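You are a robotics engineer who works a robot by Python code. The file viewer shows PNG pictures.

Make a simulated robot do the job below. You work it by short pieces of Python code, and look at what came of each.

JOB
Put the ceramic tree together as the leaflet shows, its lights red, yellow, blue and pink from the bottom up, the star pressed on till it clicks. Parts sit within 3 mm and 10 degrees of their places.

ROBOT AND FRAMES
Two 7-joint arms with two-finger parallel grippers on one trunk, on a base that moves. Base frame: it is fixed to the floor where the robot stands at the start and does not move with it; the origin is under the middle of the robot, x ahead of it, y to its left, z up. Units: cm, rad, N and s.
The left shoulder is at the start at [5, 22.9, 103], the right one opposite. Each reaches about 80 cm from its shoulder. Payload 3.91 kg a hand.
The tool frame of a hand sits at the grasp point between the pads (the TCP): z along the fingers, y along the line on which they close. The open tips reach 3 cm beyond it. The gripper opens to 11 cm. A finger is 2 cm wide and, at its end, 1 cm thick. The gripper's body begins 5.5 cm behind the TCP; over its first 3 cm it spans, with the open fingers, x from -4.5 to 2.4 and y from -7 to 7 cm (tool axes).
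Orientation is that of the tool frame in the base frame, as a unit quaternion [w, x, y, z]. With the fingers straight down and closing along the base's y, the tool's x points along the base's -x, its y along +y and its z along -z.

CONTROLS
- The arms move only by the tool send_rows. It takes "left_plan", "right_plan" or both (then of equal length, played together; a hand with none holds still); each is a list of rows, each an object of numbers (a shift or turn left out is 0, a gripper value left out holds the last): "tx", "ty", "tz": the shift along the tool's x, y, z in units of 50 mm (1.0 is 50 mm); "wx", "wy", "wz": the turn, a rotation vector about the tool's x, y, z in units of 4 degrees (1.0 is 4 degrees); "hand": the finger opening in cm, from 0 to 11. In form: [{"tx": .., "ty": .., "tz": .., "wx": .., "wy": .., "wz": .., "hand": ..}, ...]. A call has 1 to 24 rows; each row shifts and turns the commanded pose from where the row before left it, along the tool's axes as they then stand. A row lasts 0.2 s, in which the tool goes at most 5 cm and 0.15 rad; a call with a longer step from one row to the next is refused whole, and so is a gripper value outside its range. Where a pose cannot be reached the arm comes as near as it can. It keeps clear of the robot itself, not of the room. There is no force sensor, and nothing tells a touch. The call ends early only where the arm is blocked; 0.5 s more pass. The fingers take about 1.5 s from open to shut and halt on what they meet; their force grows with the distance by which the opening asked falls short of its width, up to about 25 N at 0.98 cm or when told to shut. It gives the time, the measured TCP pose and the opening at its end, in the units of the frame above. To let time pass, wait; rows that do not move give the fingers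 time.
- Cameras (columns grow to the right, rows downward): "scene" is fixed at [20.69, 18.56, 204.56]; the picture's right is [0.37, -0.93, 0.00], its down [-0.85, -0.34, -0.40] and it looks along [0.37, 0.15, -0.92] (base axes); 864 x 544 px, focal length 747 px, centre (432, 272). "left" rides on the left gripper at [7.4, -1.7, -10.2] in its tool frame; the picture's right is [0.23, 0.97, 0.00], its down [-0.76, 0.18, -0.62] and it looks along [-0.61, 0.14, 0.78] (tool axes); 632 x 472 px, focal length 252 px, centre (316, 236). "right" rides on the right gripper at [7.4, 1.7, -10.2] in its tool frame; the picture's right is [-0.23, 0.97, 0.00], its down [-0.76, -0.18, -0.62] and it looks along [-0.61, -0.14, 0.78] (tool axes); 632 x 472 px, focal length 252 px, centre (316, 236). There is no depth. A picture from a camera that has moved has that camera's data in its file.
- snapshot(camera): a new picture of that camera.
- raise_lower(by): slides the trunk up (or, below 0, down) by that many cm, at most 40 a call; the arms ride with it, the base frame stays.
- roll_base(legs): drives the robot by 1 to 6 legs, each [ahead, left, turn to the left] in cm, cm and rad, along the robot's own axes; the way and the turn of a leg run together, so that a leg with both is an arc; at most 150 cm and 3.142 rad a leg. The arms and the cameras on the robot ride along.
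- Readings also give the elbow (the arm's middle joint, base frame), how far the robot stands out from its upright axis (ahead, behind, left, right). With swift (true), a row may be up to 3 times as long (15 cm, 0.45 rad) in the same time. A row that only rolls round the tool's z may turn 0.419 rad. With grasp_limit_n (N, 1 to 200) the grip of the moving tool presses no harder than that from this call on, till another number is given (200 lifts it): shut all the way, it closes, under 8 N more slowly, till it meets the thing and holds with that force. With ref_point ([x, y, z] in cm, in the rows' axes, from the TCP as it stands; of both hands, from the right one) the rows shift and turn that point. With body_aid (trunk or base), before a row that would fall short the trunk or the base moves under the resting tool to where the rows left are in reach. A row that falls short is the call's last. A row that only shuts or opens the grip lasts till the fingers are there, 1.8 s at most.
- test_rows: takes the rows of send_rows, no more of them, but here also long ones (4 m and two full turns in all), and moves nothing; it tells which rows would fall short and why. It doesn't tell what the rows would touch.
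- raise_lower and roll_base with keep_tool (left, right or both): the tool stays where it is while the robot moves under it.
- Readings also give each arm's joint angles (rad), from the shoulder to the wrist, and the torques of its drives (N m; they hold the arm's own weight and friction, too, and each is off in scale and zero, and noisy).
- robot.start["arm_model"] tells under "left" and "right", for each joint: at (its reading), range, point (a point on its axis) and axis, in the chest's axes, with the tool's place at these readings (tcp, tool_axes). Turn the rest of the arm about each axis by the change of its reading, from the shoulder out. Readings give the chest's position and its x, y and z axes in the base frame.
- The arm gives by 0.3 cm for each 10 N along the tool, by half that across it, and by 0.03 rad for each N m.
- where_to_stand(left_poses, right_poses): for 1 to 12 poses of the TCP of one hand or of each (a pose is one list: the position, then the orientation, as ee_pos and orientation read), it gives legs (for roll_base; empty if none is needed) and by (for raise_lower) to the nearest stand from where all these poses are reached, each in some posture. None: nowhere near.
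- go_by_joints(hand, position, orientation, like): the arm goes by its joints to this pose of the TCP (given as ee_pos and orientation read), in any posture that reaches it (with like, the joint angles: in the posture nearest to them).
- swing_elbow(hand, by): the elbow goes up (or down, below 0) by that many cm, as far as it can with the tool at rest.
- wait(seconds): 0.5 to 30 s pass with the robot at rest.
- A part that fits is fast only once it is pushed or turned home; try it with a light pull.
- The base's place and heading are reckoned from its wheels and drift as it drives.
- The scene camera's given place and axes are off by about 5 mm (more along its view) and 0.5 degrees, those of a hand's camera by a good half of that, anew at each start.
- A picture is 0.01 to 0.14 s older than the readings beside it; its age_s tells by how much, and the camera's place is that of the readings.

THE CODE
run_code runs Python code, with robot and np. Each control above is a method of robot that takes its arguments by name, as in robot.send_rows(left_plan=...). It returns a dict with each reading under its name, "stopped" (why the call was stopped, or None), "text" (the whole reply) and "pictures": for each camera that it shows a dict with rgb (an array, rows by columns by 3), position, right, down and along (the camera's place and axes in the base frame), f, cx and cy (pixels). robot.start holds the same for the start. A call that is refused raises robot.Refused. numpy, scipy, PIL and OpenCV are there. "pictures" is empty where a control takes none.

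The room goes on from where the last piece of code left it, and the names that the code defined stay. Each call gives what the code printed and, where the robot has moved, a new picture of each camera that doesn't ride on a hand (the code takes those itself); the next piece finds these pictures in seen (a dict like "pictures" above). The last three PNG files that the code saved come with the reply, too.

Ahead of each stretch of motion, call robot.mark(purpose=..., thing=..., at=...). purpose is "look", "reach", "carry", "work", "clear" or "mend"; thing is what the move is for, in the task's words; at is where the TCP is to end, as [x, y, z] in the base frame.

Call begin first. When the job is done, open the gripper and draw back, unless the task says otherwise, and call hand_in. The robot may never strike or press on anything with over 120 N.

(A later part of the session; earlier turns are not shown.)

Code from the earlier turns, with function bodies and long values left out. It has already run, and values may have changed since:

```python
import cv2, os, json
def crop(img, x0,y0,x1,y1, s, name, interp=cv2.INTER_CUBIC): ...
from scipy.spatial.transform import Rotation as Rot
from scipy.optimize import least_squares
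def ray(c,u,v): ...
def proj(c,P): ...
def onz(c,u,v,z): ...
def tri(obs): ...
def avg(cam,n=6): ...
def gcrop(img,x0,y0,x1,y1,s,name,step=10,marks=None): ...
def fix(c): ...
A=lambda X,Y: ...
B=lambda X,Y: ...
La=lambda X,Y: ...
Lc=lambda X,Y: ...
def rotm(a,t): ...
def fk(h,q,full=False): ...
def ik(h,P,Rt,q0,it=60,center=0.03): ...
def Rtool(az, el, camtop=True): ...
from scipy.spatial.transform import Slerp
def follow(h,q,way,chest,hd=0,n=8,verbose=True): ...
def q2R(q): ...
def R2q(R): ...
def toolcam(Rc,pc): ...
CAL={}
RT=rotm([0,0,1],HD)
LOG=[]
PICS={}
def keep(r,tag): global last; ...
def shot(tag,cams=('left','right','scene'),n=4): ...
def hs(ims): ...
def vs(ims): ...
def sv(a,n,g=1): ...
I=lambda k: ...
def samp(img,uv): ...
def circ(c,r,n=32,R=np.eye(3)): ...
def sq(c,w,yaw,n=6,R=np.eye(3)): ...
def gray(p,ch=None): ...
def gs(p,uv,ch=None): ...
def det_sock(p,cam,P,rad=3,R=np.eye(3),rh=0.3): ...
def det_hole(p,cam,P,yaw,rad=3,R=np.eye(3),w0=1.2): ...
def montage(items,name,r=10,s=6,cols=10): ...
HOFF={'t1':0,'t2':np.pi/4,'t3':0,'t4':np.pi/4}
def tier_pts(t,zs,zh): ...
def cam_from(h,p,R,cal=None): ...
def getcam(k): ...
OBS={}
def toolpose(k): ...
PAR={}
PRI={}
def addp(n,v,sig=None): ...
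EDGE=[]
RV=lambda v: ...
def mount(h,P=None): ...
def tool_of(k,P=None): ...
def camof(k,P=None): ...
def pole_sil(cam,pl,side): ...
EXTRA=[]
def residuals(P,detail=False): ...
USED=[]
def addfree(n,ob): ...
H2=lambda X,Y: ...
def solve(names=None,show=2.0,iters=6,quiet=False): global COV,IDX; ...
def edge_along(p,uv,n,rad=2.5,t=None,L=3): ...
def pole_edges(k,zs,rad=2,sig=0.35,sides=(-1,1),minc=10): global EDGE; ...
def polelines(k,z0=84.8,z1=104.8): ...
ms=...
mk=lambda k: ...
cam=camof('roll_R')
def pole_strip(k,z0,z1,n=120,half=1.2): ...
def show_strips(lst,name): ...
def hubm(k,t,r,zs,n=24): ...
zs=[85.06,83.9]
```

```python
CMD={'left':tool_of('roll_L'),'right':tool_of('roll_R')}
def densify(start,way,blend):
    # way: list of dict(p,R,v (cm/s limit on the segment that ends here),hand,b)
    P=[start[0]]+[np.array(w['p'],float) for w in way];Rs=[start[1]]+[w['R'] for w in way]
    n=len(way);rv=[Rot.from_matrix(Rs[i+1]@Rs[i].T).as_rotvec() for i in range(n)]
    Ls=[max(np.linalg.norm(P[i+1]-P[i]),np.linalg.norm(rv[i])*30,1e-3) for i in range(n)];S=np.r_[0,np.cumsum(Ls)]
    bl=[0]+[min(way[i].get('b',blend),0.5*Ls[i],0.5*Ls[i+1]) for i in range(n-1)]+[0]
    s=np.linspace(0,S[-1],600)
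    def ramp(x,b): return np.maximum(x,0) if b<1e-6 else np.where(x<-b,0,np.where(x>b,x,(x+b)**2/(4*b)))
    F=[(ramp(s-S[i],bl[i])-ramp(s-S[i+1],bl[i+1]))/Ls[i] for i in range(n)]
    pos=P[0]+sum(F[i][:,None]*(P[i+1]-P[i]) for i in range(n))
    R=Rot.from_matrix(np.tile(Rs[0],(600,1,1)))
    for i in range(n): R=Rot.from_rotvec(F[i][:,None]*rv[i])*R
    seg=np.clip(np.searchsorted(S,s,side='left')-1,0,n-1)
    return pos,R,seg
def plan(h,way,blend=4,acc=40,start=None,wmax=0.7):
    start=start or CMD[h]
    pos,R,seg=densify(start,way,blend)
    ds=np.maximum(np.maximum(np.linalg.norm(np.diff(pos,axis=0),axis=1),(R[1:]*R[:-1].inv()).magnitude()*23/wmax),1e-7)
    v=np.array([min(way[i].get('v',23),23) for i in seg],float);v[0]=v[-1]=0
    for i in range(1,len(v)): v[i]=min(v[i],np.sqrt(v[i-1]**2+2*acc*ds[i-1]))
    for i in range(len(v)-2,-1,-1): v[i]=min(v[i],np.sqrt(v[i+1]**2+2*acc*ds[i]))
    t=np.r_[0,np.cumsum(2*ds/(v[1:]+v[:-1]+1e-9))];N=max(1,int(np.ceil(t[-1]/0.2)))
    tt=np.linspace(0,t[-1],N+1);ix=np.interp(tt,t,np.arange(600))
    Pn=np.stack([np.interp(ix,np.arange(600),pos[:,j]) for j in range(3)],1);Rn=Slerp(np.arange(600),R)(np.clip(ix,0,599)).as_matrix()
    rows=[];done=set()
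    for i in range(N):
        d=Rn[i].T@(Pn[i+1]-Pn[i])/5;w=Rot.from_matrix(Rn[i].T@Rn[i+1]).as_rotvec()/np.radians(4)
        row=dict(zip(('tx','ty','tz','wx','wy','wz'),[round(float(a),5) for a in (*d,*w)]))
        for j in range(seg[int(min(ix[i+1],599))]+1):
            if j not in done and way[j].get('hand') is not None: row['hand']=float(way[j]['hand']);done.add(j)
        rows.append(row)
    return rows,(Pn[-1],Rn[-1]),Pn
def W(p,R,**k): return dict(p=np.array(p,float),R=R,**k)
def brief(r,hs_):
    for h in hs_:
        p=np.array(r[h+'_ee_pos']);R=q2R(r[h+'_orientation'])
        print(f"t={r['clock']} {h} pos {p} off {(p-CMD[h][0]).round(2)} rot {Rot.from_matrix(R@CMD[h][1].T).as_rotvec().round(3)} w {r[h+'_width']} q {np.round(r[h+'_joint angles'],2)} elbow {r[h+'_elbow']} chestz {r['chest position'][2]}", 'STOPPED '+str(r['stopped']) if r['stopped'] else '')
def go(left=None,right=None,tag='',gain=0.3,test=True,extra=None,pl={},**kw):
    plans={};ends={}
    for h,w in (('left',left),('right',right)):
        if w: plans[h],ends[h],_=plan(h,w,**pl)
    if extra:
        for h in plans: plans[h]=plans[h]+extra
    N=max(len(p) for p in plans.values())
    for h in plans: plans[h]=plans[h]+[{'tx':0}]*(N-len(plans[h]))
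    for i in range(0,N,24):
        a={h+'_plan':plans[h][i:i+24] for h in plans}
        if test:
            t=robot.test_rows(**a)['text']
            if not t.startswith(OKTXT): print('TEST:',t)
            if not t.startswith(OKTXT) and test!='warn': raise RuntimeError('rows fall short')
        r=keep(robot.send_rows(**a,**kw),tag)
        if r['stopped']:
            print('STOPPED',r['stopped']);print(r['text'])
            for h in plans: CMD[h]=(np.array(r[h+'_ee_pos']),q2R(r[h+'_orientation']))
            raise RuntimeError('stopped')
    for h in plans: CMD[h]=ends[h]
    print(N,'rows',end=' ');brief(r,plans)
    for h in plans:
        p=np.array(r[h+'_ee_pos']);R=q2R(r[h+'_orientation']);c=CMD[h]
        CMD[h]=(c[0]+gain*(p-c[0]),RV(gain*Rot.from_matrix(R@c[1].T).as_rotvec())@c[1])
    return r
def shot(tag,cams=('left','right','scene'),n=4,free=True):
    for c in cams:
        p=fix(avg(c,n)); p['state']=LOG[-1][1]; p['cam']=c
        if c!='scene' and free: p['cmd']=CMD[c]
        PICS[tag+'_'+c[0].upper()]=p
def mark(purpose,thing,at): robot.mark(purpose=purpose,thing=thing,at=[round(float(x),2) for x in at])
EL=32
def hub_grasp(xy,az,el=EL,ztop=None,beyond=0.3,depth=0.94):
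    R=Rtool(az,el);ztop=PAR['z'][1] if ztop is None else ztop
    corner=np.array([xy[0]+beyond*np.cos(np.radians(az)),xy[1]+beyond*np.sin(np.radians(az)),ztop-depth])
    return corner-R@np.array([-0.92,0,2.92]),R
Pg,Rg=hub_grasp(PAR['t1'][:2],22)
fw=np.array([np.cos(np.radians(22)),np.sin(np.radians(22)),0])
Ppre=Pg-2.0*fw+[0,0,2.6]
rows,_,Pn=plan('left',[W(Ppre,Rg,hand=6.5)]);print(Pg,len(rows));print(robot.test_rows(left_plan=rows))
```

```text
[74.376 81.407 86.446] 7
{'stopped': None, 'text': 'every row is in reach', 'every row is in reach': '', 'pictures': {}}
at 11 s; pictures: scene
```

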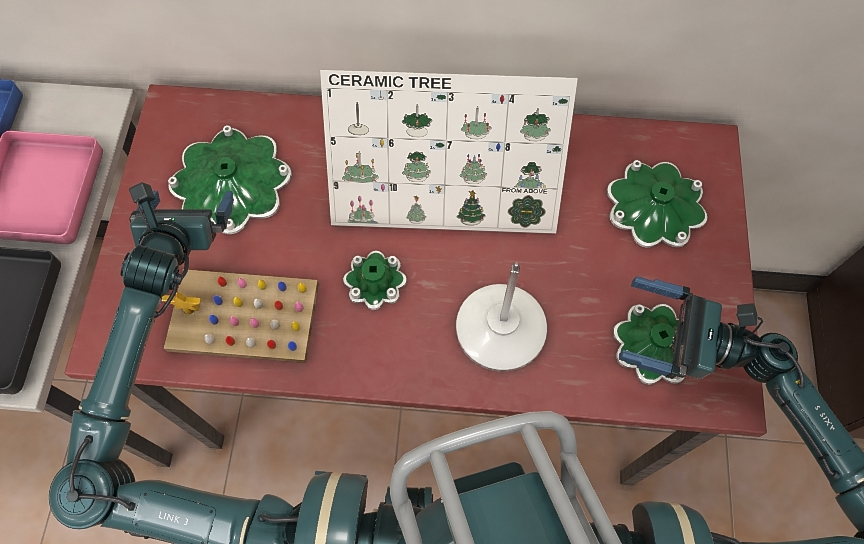

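```python
OKTXT='every row is in reach'
mark('reach','largest tier',Pg)
r=go(left=[W(Ppre,Rg,hand=6.5)],tag='t1pre')
shot('t1pre')
def obs_tier(k,t,ii,rad=4):
    cam=camof(k);Ps=tier_pts(PAR[t],*PAR['z']);items=[]
    for i in ii:
        pr=proj(cam,Ps[i])[0]
        if not(5<pr[0]<627 and 5<pr[1]<465):continue
        if i<4: uv,s=det_sock(PICS[k],cam,Ps[i],rad)
        else:
            uv,s,yw,w=det_hole(PICS[k],cam,Ps[i],PAR[t][2]+HOFF[t],rad);print(k,t,'hole yaw-sock',np.degrees(yw-PAR[t][2]).round(1),'w',round(w,2))
        OBS[(k,t,i)]=uv;items.append((k,f'{t}.{i}',uv,pr))
    return items
montage(obs_tier('t1pre_L','t1',[0,1,3,4]),'b.png',r=16,s=6)
def big(k,n='a.png',s=2,marks=None): return gcrop(I(k),0,0,2000,2000 if k[-1]=='S' else 345,s,n,50,marks)
_=big('t1pre_L');_=gcrop(I('t1pre_R'),240,60,420,220,6,'c.png')
```

```text
7 rows t=12.4 left pos [72.42 80.83 89.11] off [-0.1   0.17  0.06] rot [-0.002 -0.003 -0.001] w 6.5 q [ 1.11  1.04 -0.93  1.1  -1.95  0.65  0.09] elbow [29.42, 63.52, 96.63] chestz 103.39 
t1pre_L t1 hole yaw-sock 1.0 w 1.23
at 12 s; pictures: scene, b.png, a.png, c.png
```

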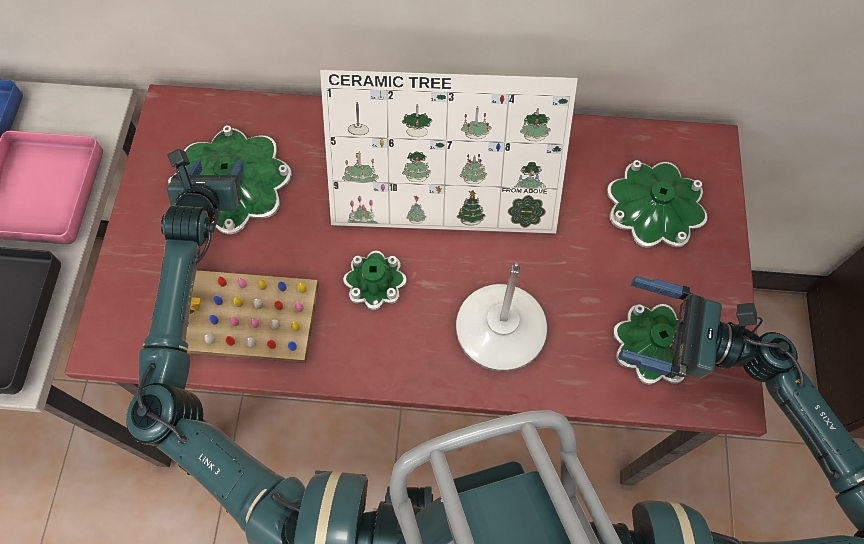

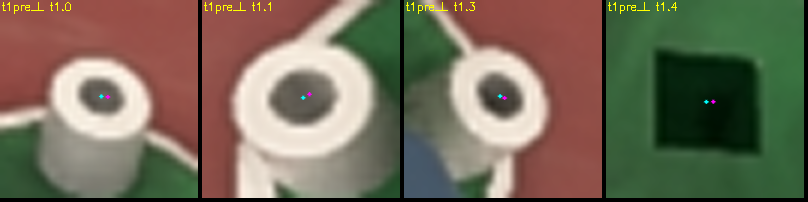

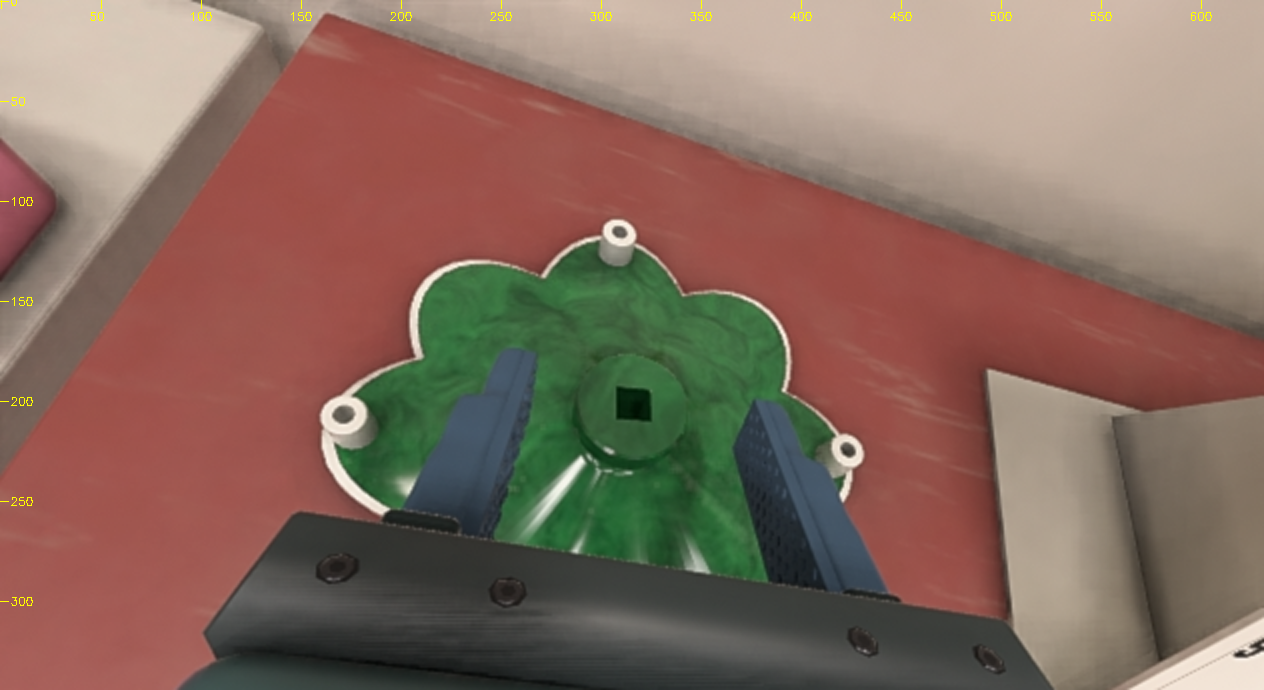

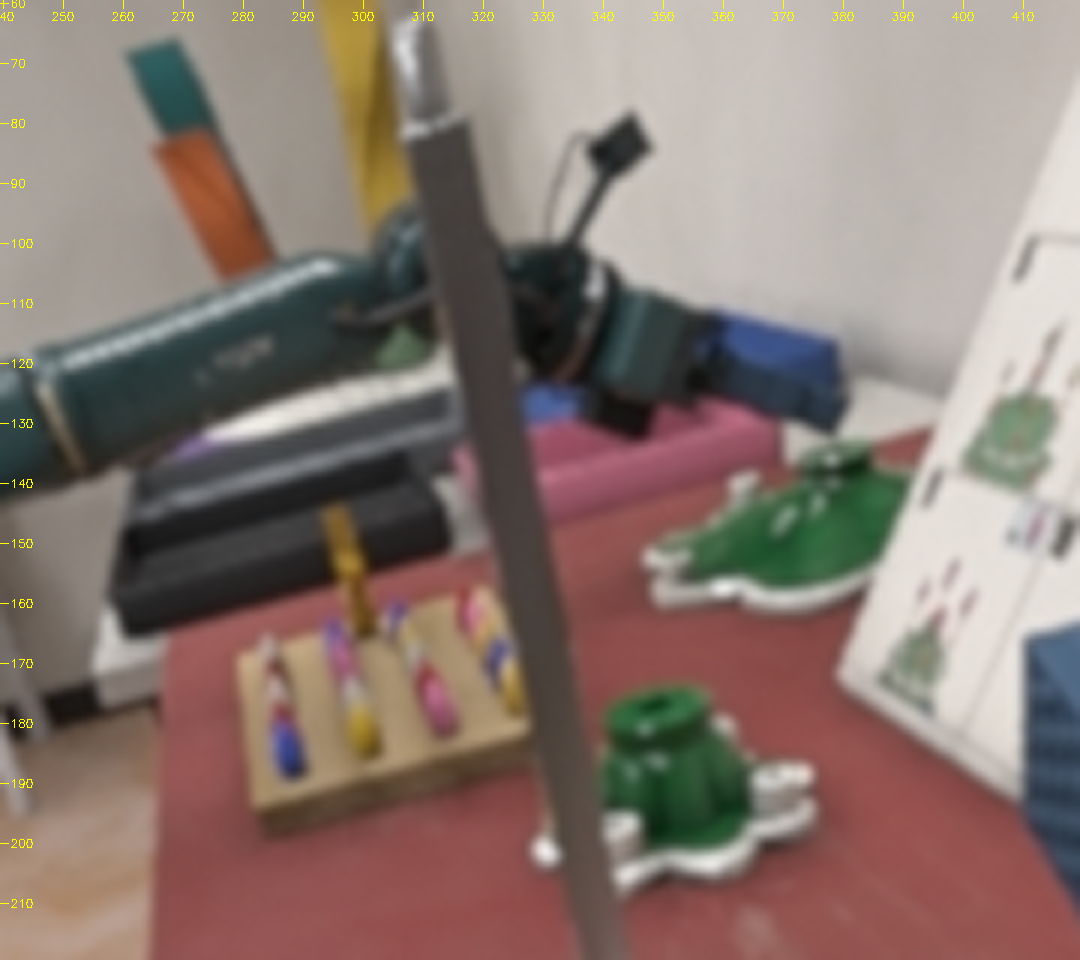

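```python
solve(quiet=True)
print(PAR['t1'],PAR['z'],PAR['left'],PAR['d_t1pre_L'])
def tipm(h,w,zs=(2.92,)):
    return proj(toolcam(*CAL[h]),[[x,y*w/2,z] for y in (-1,1) for x in (-.92,.92) for z in zs])
m=[(*u,(255,255,0)) for u in tipm('left',6.5)]+hubm('t1pre_L','t1',2.05,[PAR['z'][1],PAR['z'][1]-1.1])
sv(gcrop(I('t1pre_L'),240,160,400,250,8,None,10,m),'a.png',0.7)
```

```text
rms 0.79 it 1
  big ('s_S', 'edge', 87, -1) [2.6]
  big ('s_S', 'edge', 101, 1) [2.1]
  big ('ready_L', 'edge', 87, -1) [-5.9]
  big ('ready_L', 'edge', 88.5, -1) [-5.9]
  big ('roll_R', 'edge', 93, -1) [4.3]
[75.905 82.079  0.51  10.397] [82.273 85.058] [ 0.282 -0.438 -0.081 -0.003 -0.001  0.002] [ 0.01  -0.021  0.007  0.     0.    -0.001]
at 12 s; pictures: a.png
```

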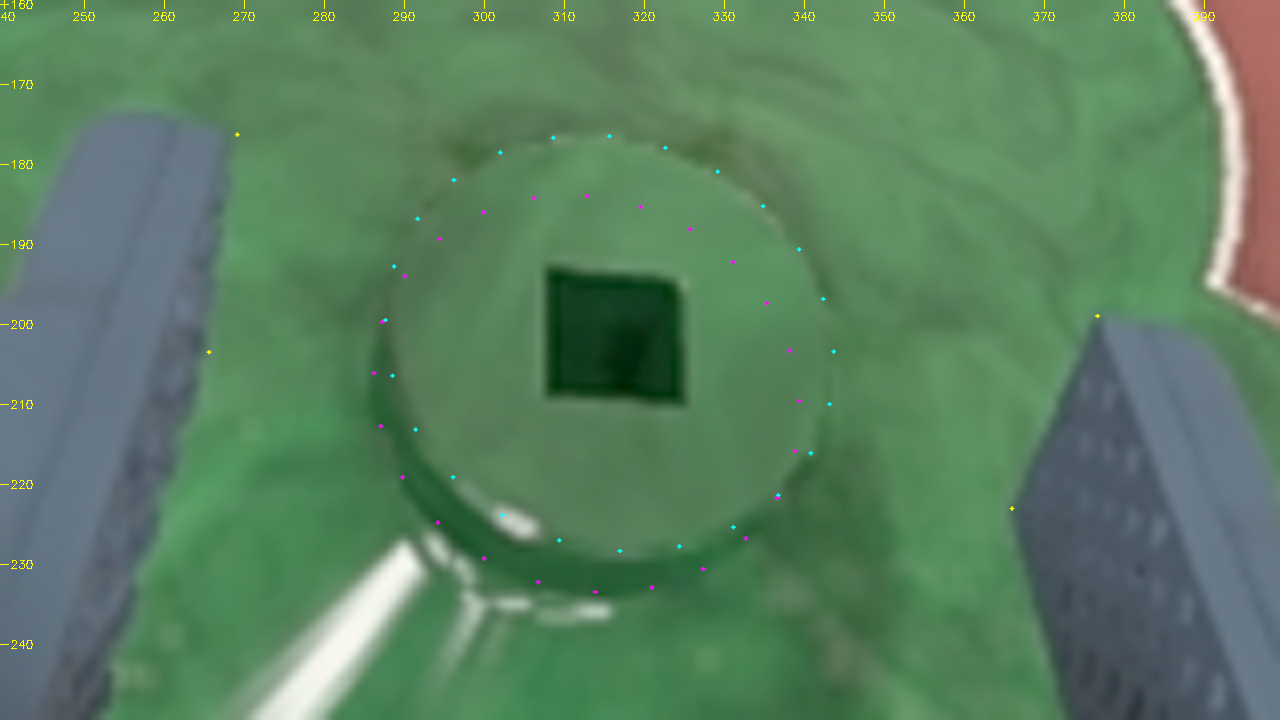

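```python
CMD['left']=tool_of('t1pre_L')
Pg,Rg=hub_grasp(PAR['t1'][:2],22)
r=go(left=[W(Pg,Rg,v=8)],tag='t1grip',extra=[{'hand':0}])
shot('t1grip',free=False)
_=big('t1grip_L')
print(r['left_joint torques'])
```

```text
5 rows t=14.7 left pos [74.37 81.51 86.35] off [ 0.03  0.06 -0.1 ] rot [-0.001 -0.004  0.006] w 4.32 q [ 1.11  0.95 -0.94  0.96 -1.94  0.6   0.02] elbow [32.3, 62.23, 95.7] chestz 103.4 
[11.68, 4.58, 4.05, 2.72, -0.02, -0.57, -0.04]
at 15 s; pictures: scene, a.png
```

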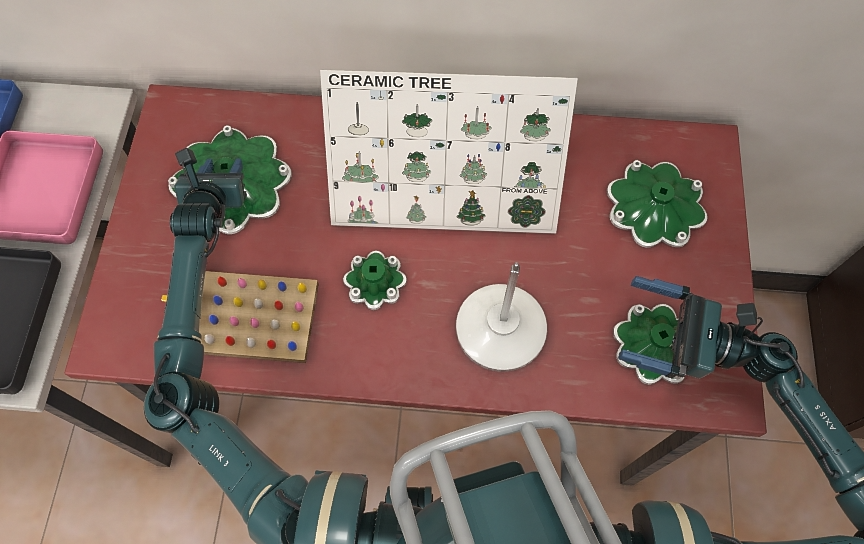

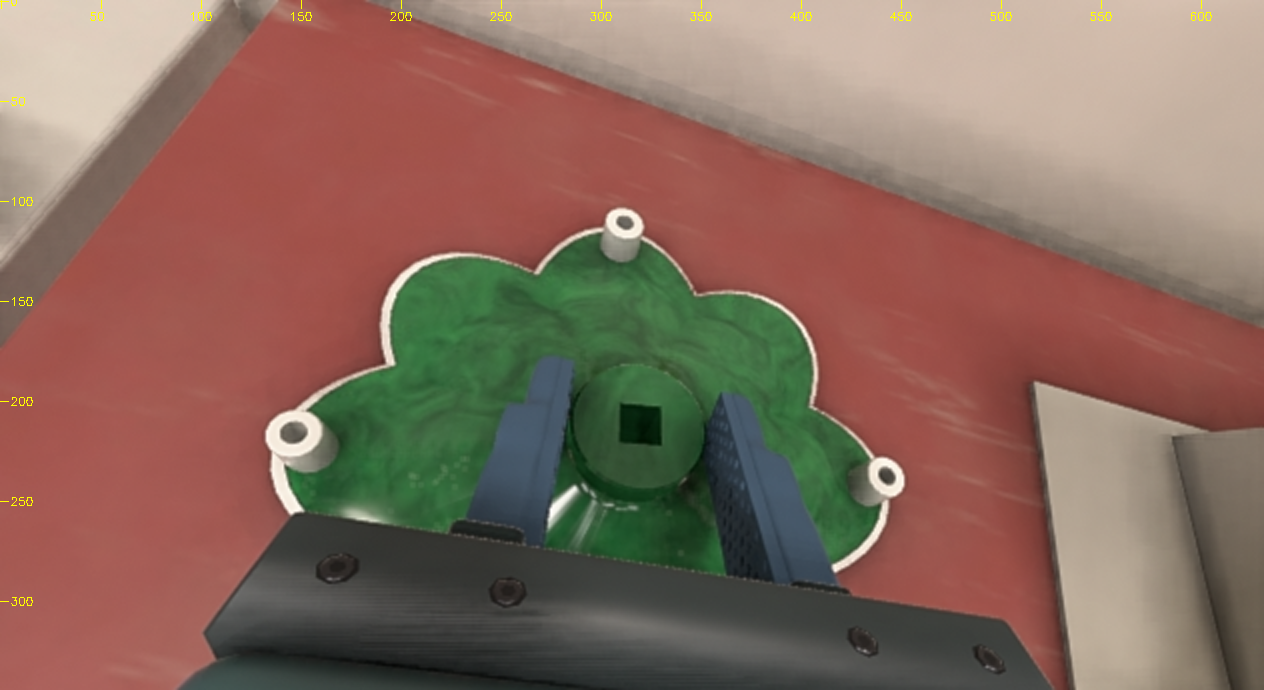

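```python
def tier_local(t):
    r=PAR[t][3];dz=PAR['z'][0]-PAR['z'][1]
    return np.array([[r*np.cos(k*np.pi/2),r*np.sin(k*np.pi/2),dz] for k in range(4)]+[[0,0,0]])
def fit_inhand(k,t,guess,ii,rad=5,name='b.png'):
    # guess: (p,R) of the tier (hub top centre, x toward socket 0) in the tool frame
    h=PICS[k]['cam'];cam=toolcam(*CAL[h]);Lp=tier_local(t);p,R=guess
    for it in range(2):
        ob=[];items=[]
        for i in ii:
            P=p+R@Lp[i];pr=proj(cam,P)[0]
            if i<4: uv,s=det_sock(PICS[k],cam,P,rad if it==0 else 2,R)
            else: uv,s,yw,w=det_hole(PICS[k],cam,P,HOFF[t],rad if it==0 else 2,R)
            ob.append((i,uv));items.append((k,f'{t}.{i}',uv,pr))
        f=lambda x:np.concatenate([proj(cam,p+x[:3]+RV(x[3:])@R@Lp[i])[0]-uv for i,uv in ob])
        o=least_squares(f,np.zeros(6));p=p+o.x[:3];R=RV(o.x[3:])@R
    if name: montage(items,name,r=16,s=6)
    print('in hand',p,'res',o.fun.round(1))
    return p,R
def world_of(tool,rel):
    p=tool[0]+tool[1]@rel[0];R=tool[1]@rel[1]
    return p,R
def desc(p,R): return f'hub {p.round(2)} yaw {np.degrees(np.arctan2(R[1,0],R[0,0])):.1f} axis lean deg {np.degrees(R[:2,2]).round(2)}'
def rel_of(tool,p,R): return tool[1].T@(p-tool[0]),tool[1].T@R
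tl=tool_of('t1grip_L')
g=rel_of(tl,np.array([*PAR['t1'][:2],PAR['z'][1]]),rotm([0,0,1],PAR['t1'][2]));print(g[0])
rel=fit_inhand('t1grip_L','t1',g,[0,1,3,4]);print(desc(*world_of(tl,rel)),np.degrees(PAR['t1'][2]))
cam=toolcam(*CAL['left'])
m=[(*u,(255,255,0)) for u in tipm('left',4.32)]+[(*u,(0,255,255)) for u in proj(cam,circ(rel[0],2.05,24,rel[1]))]+[(*u,(255,0,255)) for u in proj(cam,circ(rel[0]-1.1*rel[1][:,2],2.05,24,rel[1]))]
sv(gcrop(I('t1grip_L'),255,165,385,265,10,None,10,m),'a.png',0.6)
```

```text
[-0.239  0.077  2.156]
in hand [-0.325  0.006  2.255] res [ 0.  0. -0. -0. -0. -0. -0.  0.]
hub [75.91 82.16 84.93] yaw 29.2 axis lean deg [ 0.12 -0.03] 29.21592941521407
at 15 s; pictures: b.png, a.png
```

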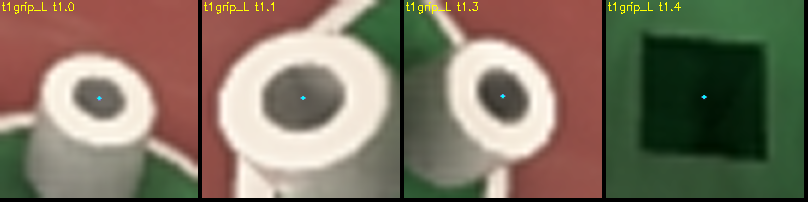

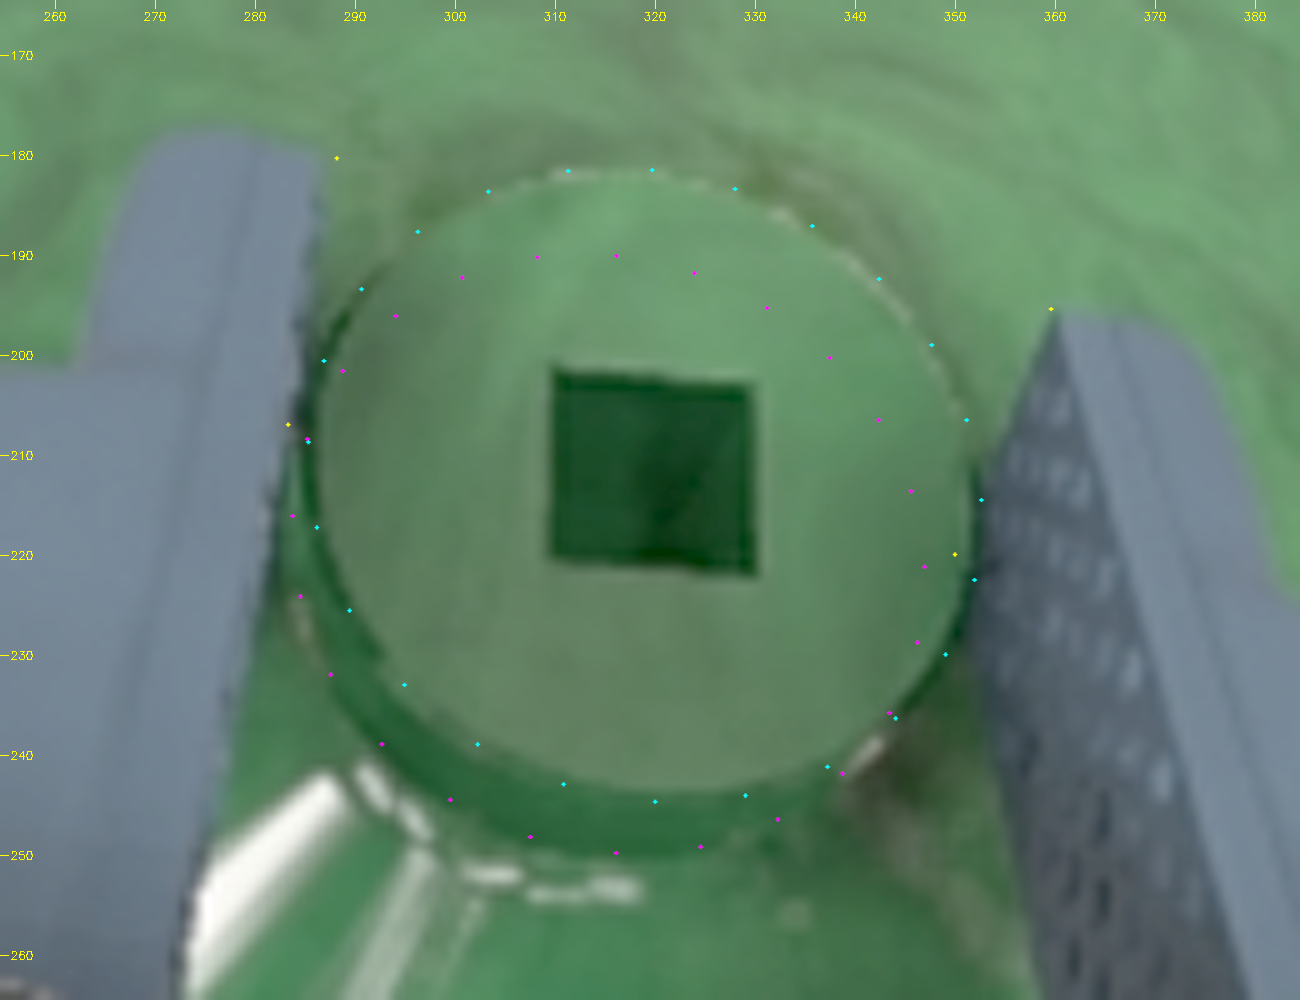

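```python
pole=PAR['pole'][:2].copy()
mark('carry','largest tier',[pole[0]-1.7,pole[1]-0.3,91.4])
r=go(left=[W(CMD['left'][0]+[0,0,1.0],Rg,v=4)],tag='t1lift',gain=0)
shot('t1lift',free=False)
tl=tool_of('t1lift_L')
rel=fit_inhand('t1lift_L','t1',rel,[0,1,3,4]);print(desc(*world_of(tl,rel)));print(r['left_joint torques'])
_=big('t1lift_L')
```

```text
2 rows t=15.8 left pos [74.24 81.3  87.24] off [-0.11 -0.17 -0.18] rot [-0.005  0.004 -0.007] w 4.33 q [ 1.13  0.96 -0.94  0.96 -1.93  0.63  0.  ] elbow [32.3, 62.19, 96.28] chestz 103.32 
in hand [-0.327  0.003  2.263] res [ 0.1  0.  -0.   0.  -0.  -0.  -0.   0. ]
hub [75.82 81.96 85.76] yaw 28.2 axis lean deg [0.02 0.22]
[16.93, 5.55, 7.19, 3.88, 0.01, -2.05, -0.06]
at 16 s; pictures: scene, b.png, a.png
```

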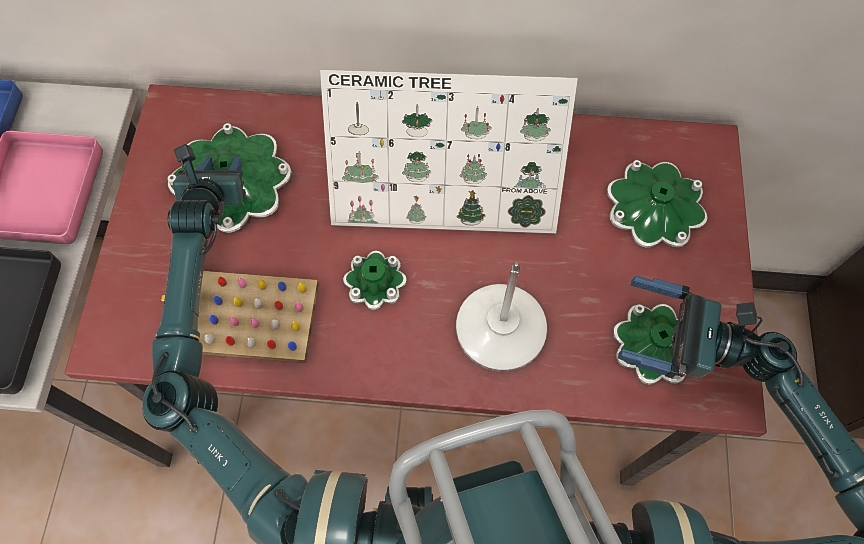

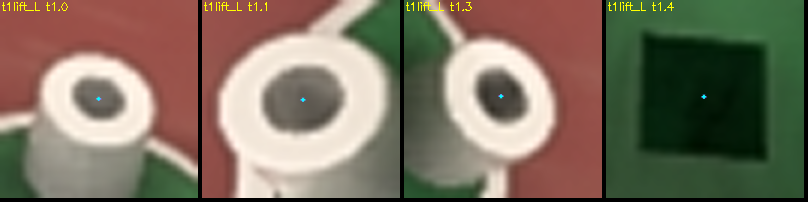

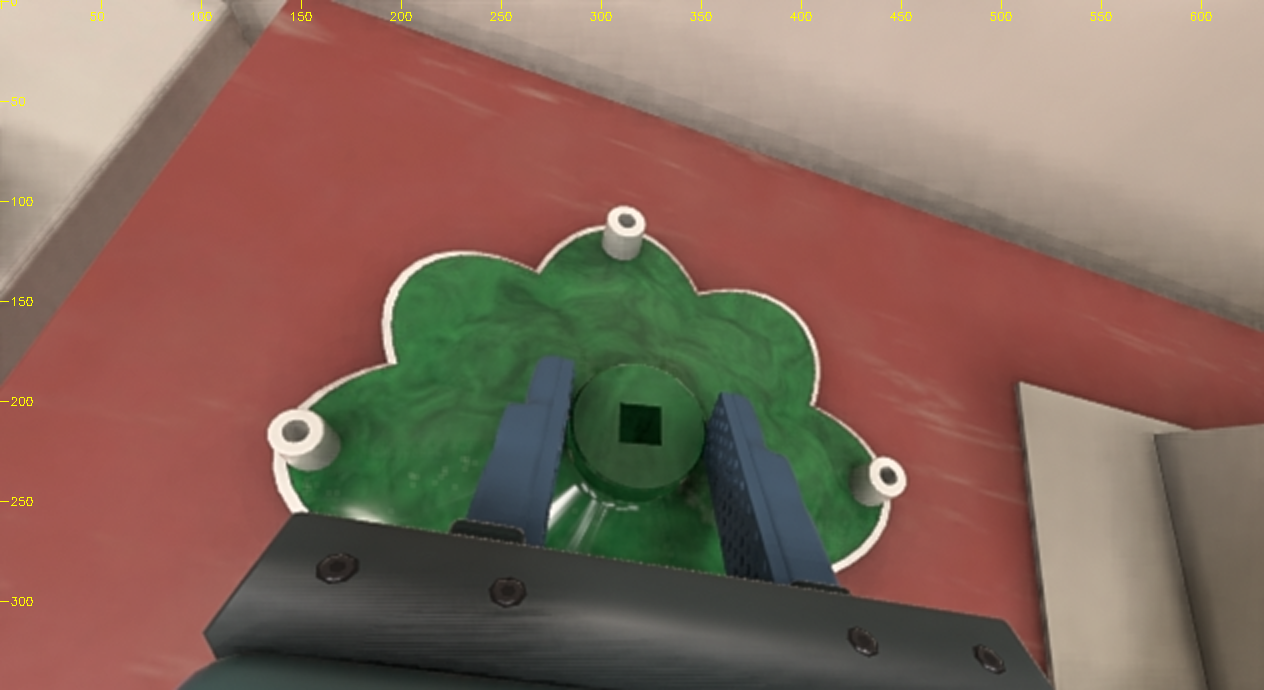

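```python
TF=lambda u,v,z:RT@np.array([u,v,z],float)
def tool_for(rel,p,yaw):
    Rw=rotm([0,0,1],yaw);R=Rw@rel[1].T;return np.array(p)-R@rel[0],R
PY=np.radians(16.5)
Pa,Ra=tool_for(rel,[*pole,113.3],PY)
print(Pa,RT.T@Pa,np.degrees(np.arctan2(Ra[1,2],Ra[0,2])),np.degrees(np.arcsin(-Ra[2,2])))
Pv=Pa+TF(1.0,19,0)
p0=CMD['left'][0]
r=go(left=[W(p0+[0,0,9],Rg,b=6),W(TF(78,48,110),Rtool(15,32),b=12),W(Pv,Ra)],tag='t1view',gain=0,pl=dict(acc=30))
shot('t1view',free=False)
tl=tool_of('t1view_L')
rel=fit_inhand('t1view_L','t1',rel,[0,1,3,4],name=None);print(desc(*world_of(tl,rel)))
_=big('t1view_L');_=big('t1view_R','b.png')
```

```text
[ 65.366  23.393 114.784] [ 69.353   3.17  114.784] 10.032434885502642 32.26654924028136
17 rows t=19.6 left pos [ 61.03  41.78 114.91] off [ 0.29 -0.07  0.13] rot [0.001 0.007 0.006] w 4.15 q [ 1.73  0.86 -0.88  2.17 -1.96  1.75  1.01] elbow [35.54, 61.41, 108.02] chestz 103.31 
in hand [-0.327  0.003  2.465] res [ 0.4  0.8 -0.5 -1.   0.2 -1.6 -0.1  1.6]
hub [ 62.85  42.13 113.27] yaw 18.9 axis lean deg [-3.31  2.28]
at 20 s; pictures: scene, a.png, b.png
```

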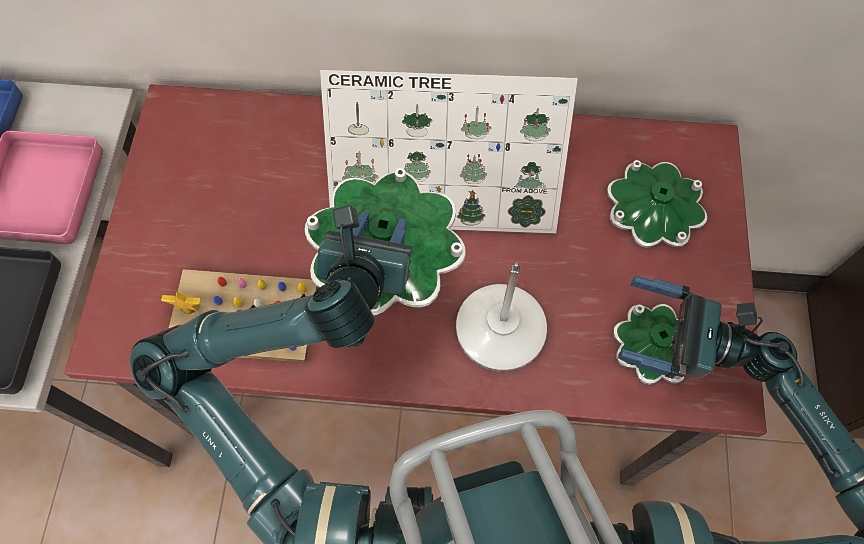

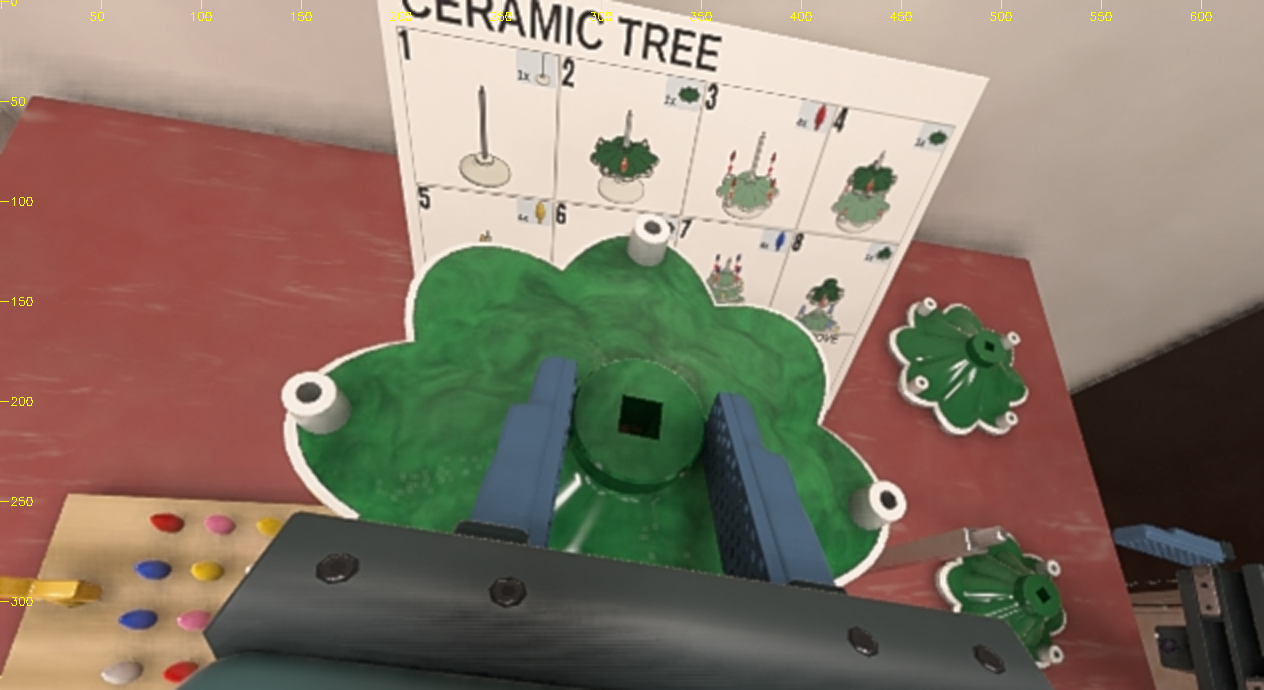

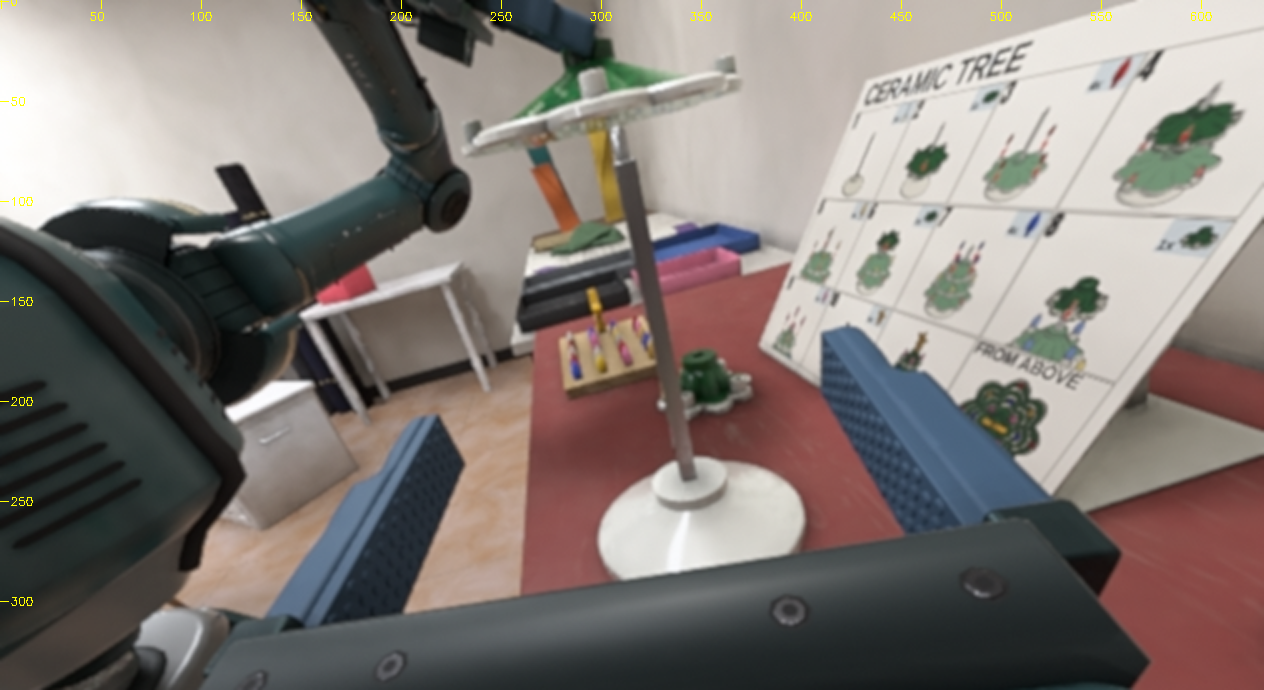

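```python
def pnp_inhand(h,t,guess,ob):
    cam=toolcam(*CAL[h]);Lp=tier_local(t);p,R=guess
    o=least_squares(lambda x:np.concatenate([proj(cam,p+x[:3]+RV(x[3:])@R@Lp[i])[0]-uv for i,uv in ob]),np.zeros(6))
    return p+o.x[:3],RV(o.x[3:])@R
rel=pnp_inhand('left','t1',rel,[(0,H2(652,228)),(1,H2(308,393)),(3,H2(886,500)),(4,H2(640,416))])
rel=fit_inhand('t1view_L','t1',rel,[0,1,3,4]);print(desc(*world_of(tl,rel)))
print('tier x,y,z in tool',rel[1].T)
sv(gcrop(I('t1view_L'),435,250,515,295,16,None,5,polelines('t1view_L',100,105.4)),'a.png')
cam=toolcam(*CAL['left'])
m=[(*u,(255,255,0)) for u in tipm('left',4.15)]+[(*u,(0,255,255)) for u in proj(cam,circ(rel[0],2.0,24,rel[1]))]+[(*u,(255,0,255)) for u in proj(cam,circ(rel[0]-1.1*rel[1][:,2],2.0,24,rel[1]))]
sv(gcrop(I('t1view_L'),255,165,385,265,8,None,10,m),'c.png',0.6)
```

```text
in hand [-0.272 -0.003  2.558] res [ 0.  0. -0.  0. -0. -0. -0. -0.]
hub [ 62.95  42.16 113.26] yaw 10.5 axis lean deg [ 1.45 -0.1 ]
tier x,y,z in tool [[ 0.518 -0.002  0.855]
 [-0.    -1.    -0.003]
 [ 0.855  0.001 -0.518]]
at 20 s; pictures: b.png, a.png, c.png
```

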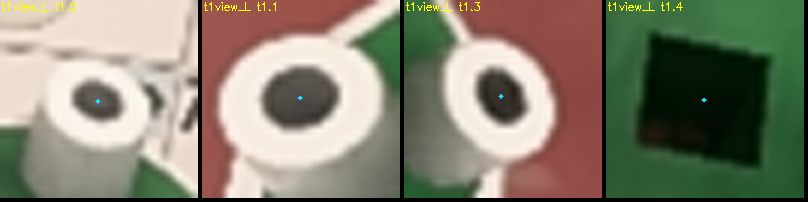

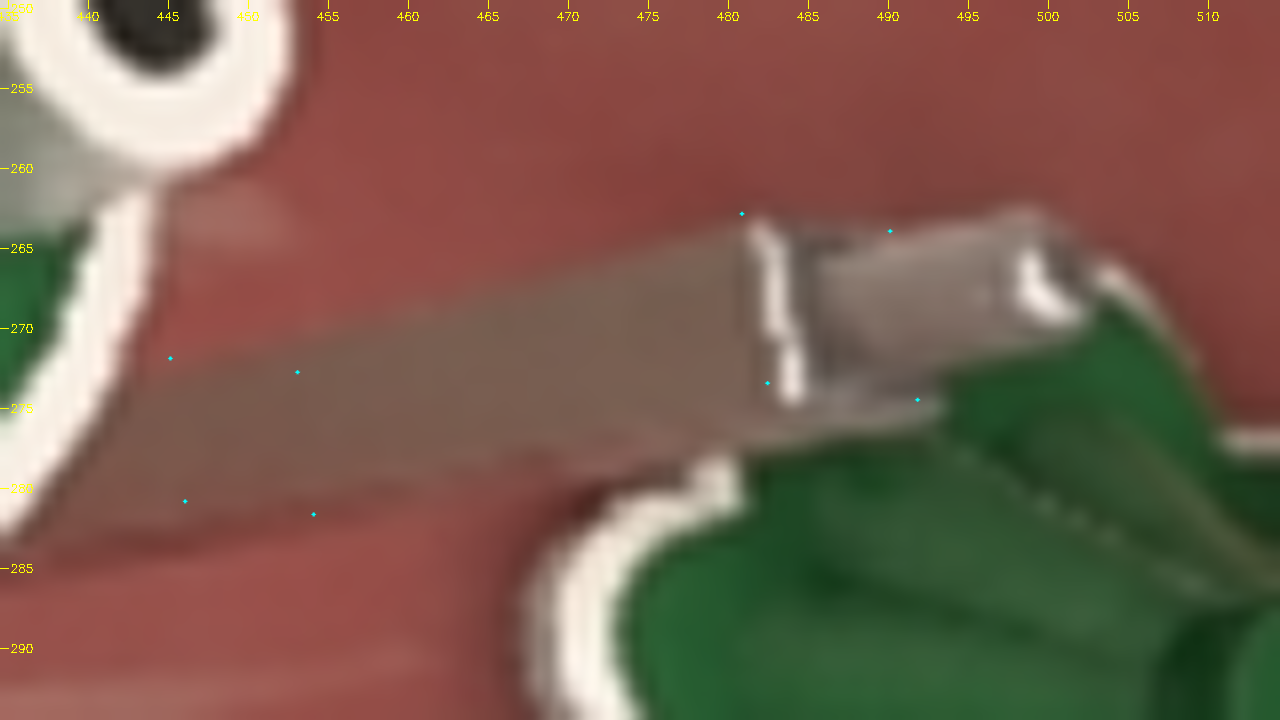

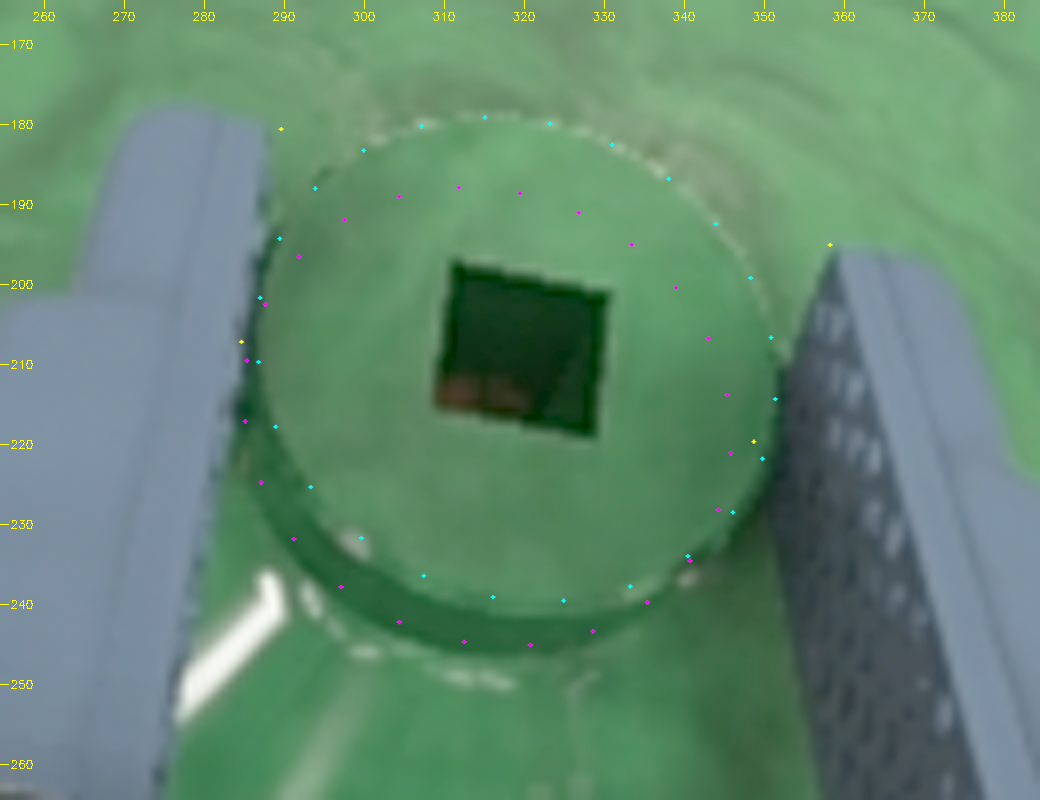

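```python
HELD={}  # name -> (tier, R0, [(pic,i,uv,sig)])
def held_res(P,C):
    out=[]
    for n,(t,R0_,ob) in HELD.items():
        x=P['h_'+n];R=RV(x[3:])@R0_;r=P[t][3];dz=P['z'][0]-P['z'][1]
        Lp=np.array([[r*np.cos(k*np.pi/2),r*np.sin(k*np.pi/2),dz] for k in range(4)]+[[0,0,0]])
        for k,i,uv,s in ob: out.append(((n,k,i),(proj(C(k),x[:3]+R@Lp[i])[0]-uv)/s))
    return out
EXTRA[:]=[held_res]
def add_held(n,t,pose,views,rad=3):
    p,R=pose;Lp=tier_local(t);ob=[];items=[]
    for k,ii in views.items():
        cam=camof(k)
        if PICS[k]['cam']!='scene' and k not in USED: USED.append(k)
        for i in ii:
            P=p+R@Lp[i];pr=proj(cam,P)[0]
            uv=det_sock(PICS[k],cam,P,rad,R)[0] if i<4 else det_hole(PICS[k],cam,P,HOFF[t],rad,R)[0]
            ob.append((k,i,uv,0.2 if k[-1]=='S' else 0.3));items.append((k,f'{t}.{i}',uv,pr))
    HELD[n]=(t,R,ob);addp('h_'+n,[*p,0,0,0]);return items
def held_pose(n): return PAR['h_'+n][:3],RV(PAR['h_'+n][3:])@HELD[n][1]
items=add_held('t1view','t1',world_of(tl,rel),{'t1view_L':[0,1,3,4],'t1view_S':[0,1,3,4]})
items+=obs_tier('t1view_L','t2',range(5),3)+obs_tier('t1view_L','t3',[3,4],3)
montage(items,'a.png')
EDGE=[e for e in EDGE if not (e[0]=='ready_L' and e[2]==-1 and e[1]<89) and not(e[0]=='roll_R' and e[1]==93)]
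pole_edges('t1view_L',[99.5,100.5,101.5,102.5,103.3],2.5,minc=5)
PRI['d_t1view_L']=(np.zeros(6),np.array([.08]*3+[.003]*3));PAR['d_t1view_L']=np.zeros(6)
solve()
print(desc(*held_pose('t1view')),PAR['d_t1view_L'])
show_strips([('t1view_L',100,104)],'b.png')
```

```text
t1view_L t2 hole yaw-sock 44.6 w 1.0
t1view_L t3 hole yaw-sock -0.8 w 1.13
rms 0.67 it 1
scene [ 0.571 -0.38  -0.193  0.002 -0.003  0.   ] +- [0.186 0.174 0.146 0.001 0.001 0.001]
left [ 0.277 -0.441 -0.109 -0.003  0.     0.002] +- [0.031 0.027 0.058 0.001 0.001 0.001]
right [ 0.057  0.105  0.462 -0.002 -0.001 -0.001] +- [0.037 0.034 0.064 0.002 0.002 0.001]
pre [ 0.246 -0.087  0.002] +- [0.105 0.13  0.002]
fw [0.923 2.897] +- [0.012 0.048]
t1 [75.914 82.056  0.51  10.417] +- [0.065 0.051 0.002 0.019]
t2 [101.357   4.685   0.785   8.342] +- [0.107 0.1   0.002 0.021]
t3 [74.328 -2.485  0.818  6.34 ] +- [0.093 0.096 0.003 0.016]
t4 [67.074 47.799  1.158  4.43 ] +- [0.053 0.057 0.004 0.015]
z [82.258 85.047] +- [0.057 0.056]
pole [67.08  23.552  0.209  1.095] +- [0.063 0.075 0.015 0.01 ]
p_bnr [48.645 52.71  81.16 ] +- [0.157 0.128 0.347]
p_bnl [41.197 75.921 81.791] +- [0.126 0.248 0.389]
p_bfr [62.574 56.952 81.849] +- [0.14  0.095 0.242]
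p_bfl [55.525 80.313 81.693] +- [0.11  0.246 0.316]
p_boss [67.01  23.531 84.779] +- [0.079 0.087 0.085]
h_t1view [ 62.951  42.247 113.26    0.     -0.003  -0.001] +- [0.058 0.065 0.084 0.002 0.003 0.002]
  big ('s_S', 'edge', 87, -1) [2.5]
  big ('s_S', 'edge', 101, 1) [2.1]
  big ('t1view_L', 'edge', 101.5, -1) [-5.8]
  big ('t1view_L', 'edge', 103.3, -1) [4.6]
hub [ 62.95  42.25 113.26] yaw 10.4 axis lean deg [ 1.3  -0.12] [ 0.005  0.094  0.006  0.    -0.001 -0.001]
t1view_L az -60.6 [(-0.71, 4.099999904632568), (0.29, 1.2999999523162842), (0.41, 3.4000000953674316), (0.54, 1.7999999523162842), (0.63, 1.2999999523162842), (0.87, 11.300000190734863), (1.11, 6.800000190734863)]
at 20 s; pictures: a.png, b.png
```

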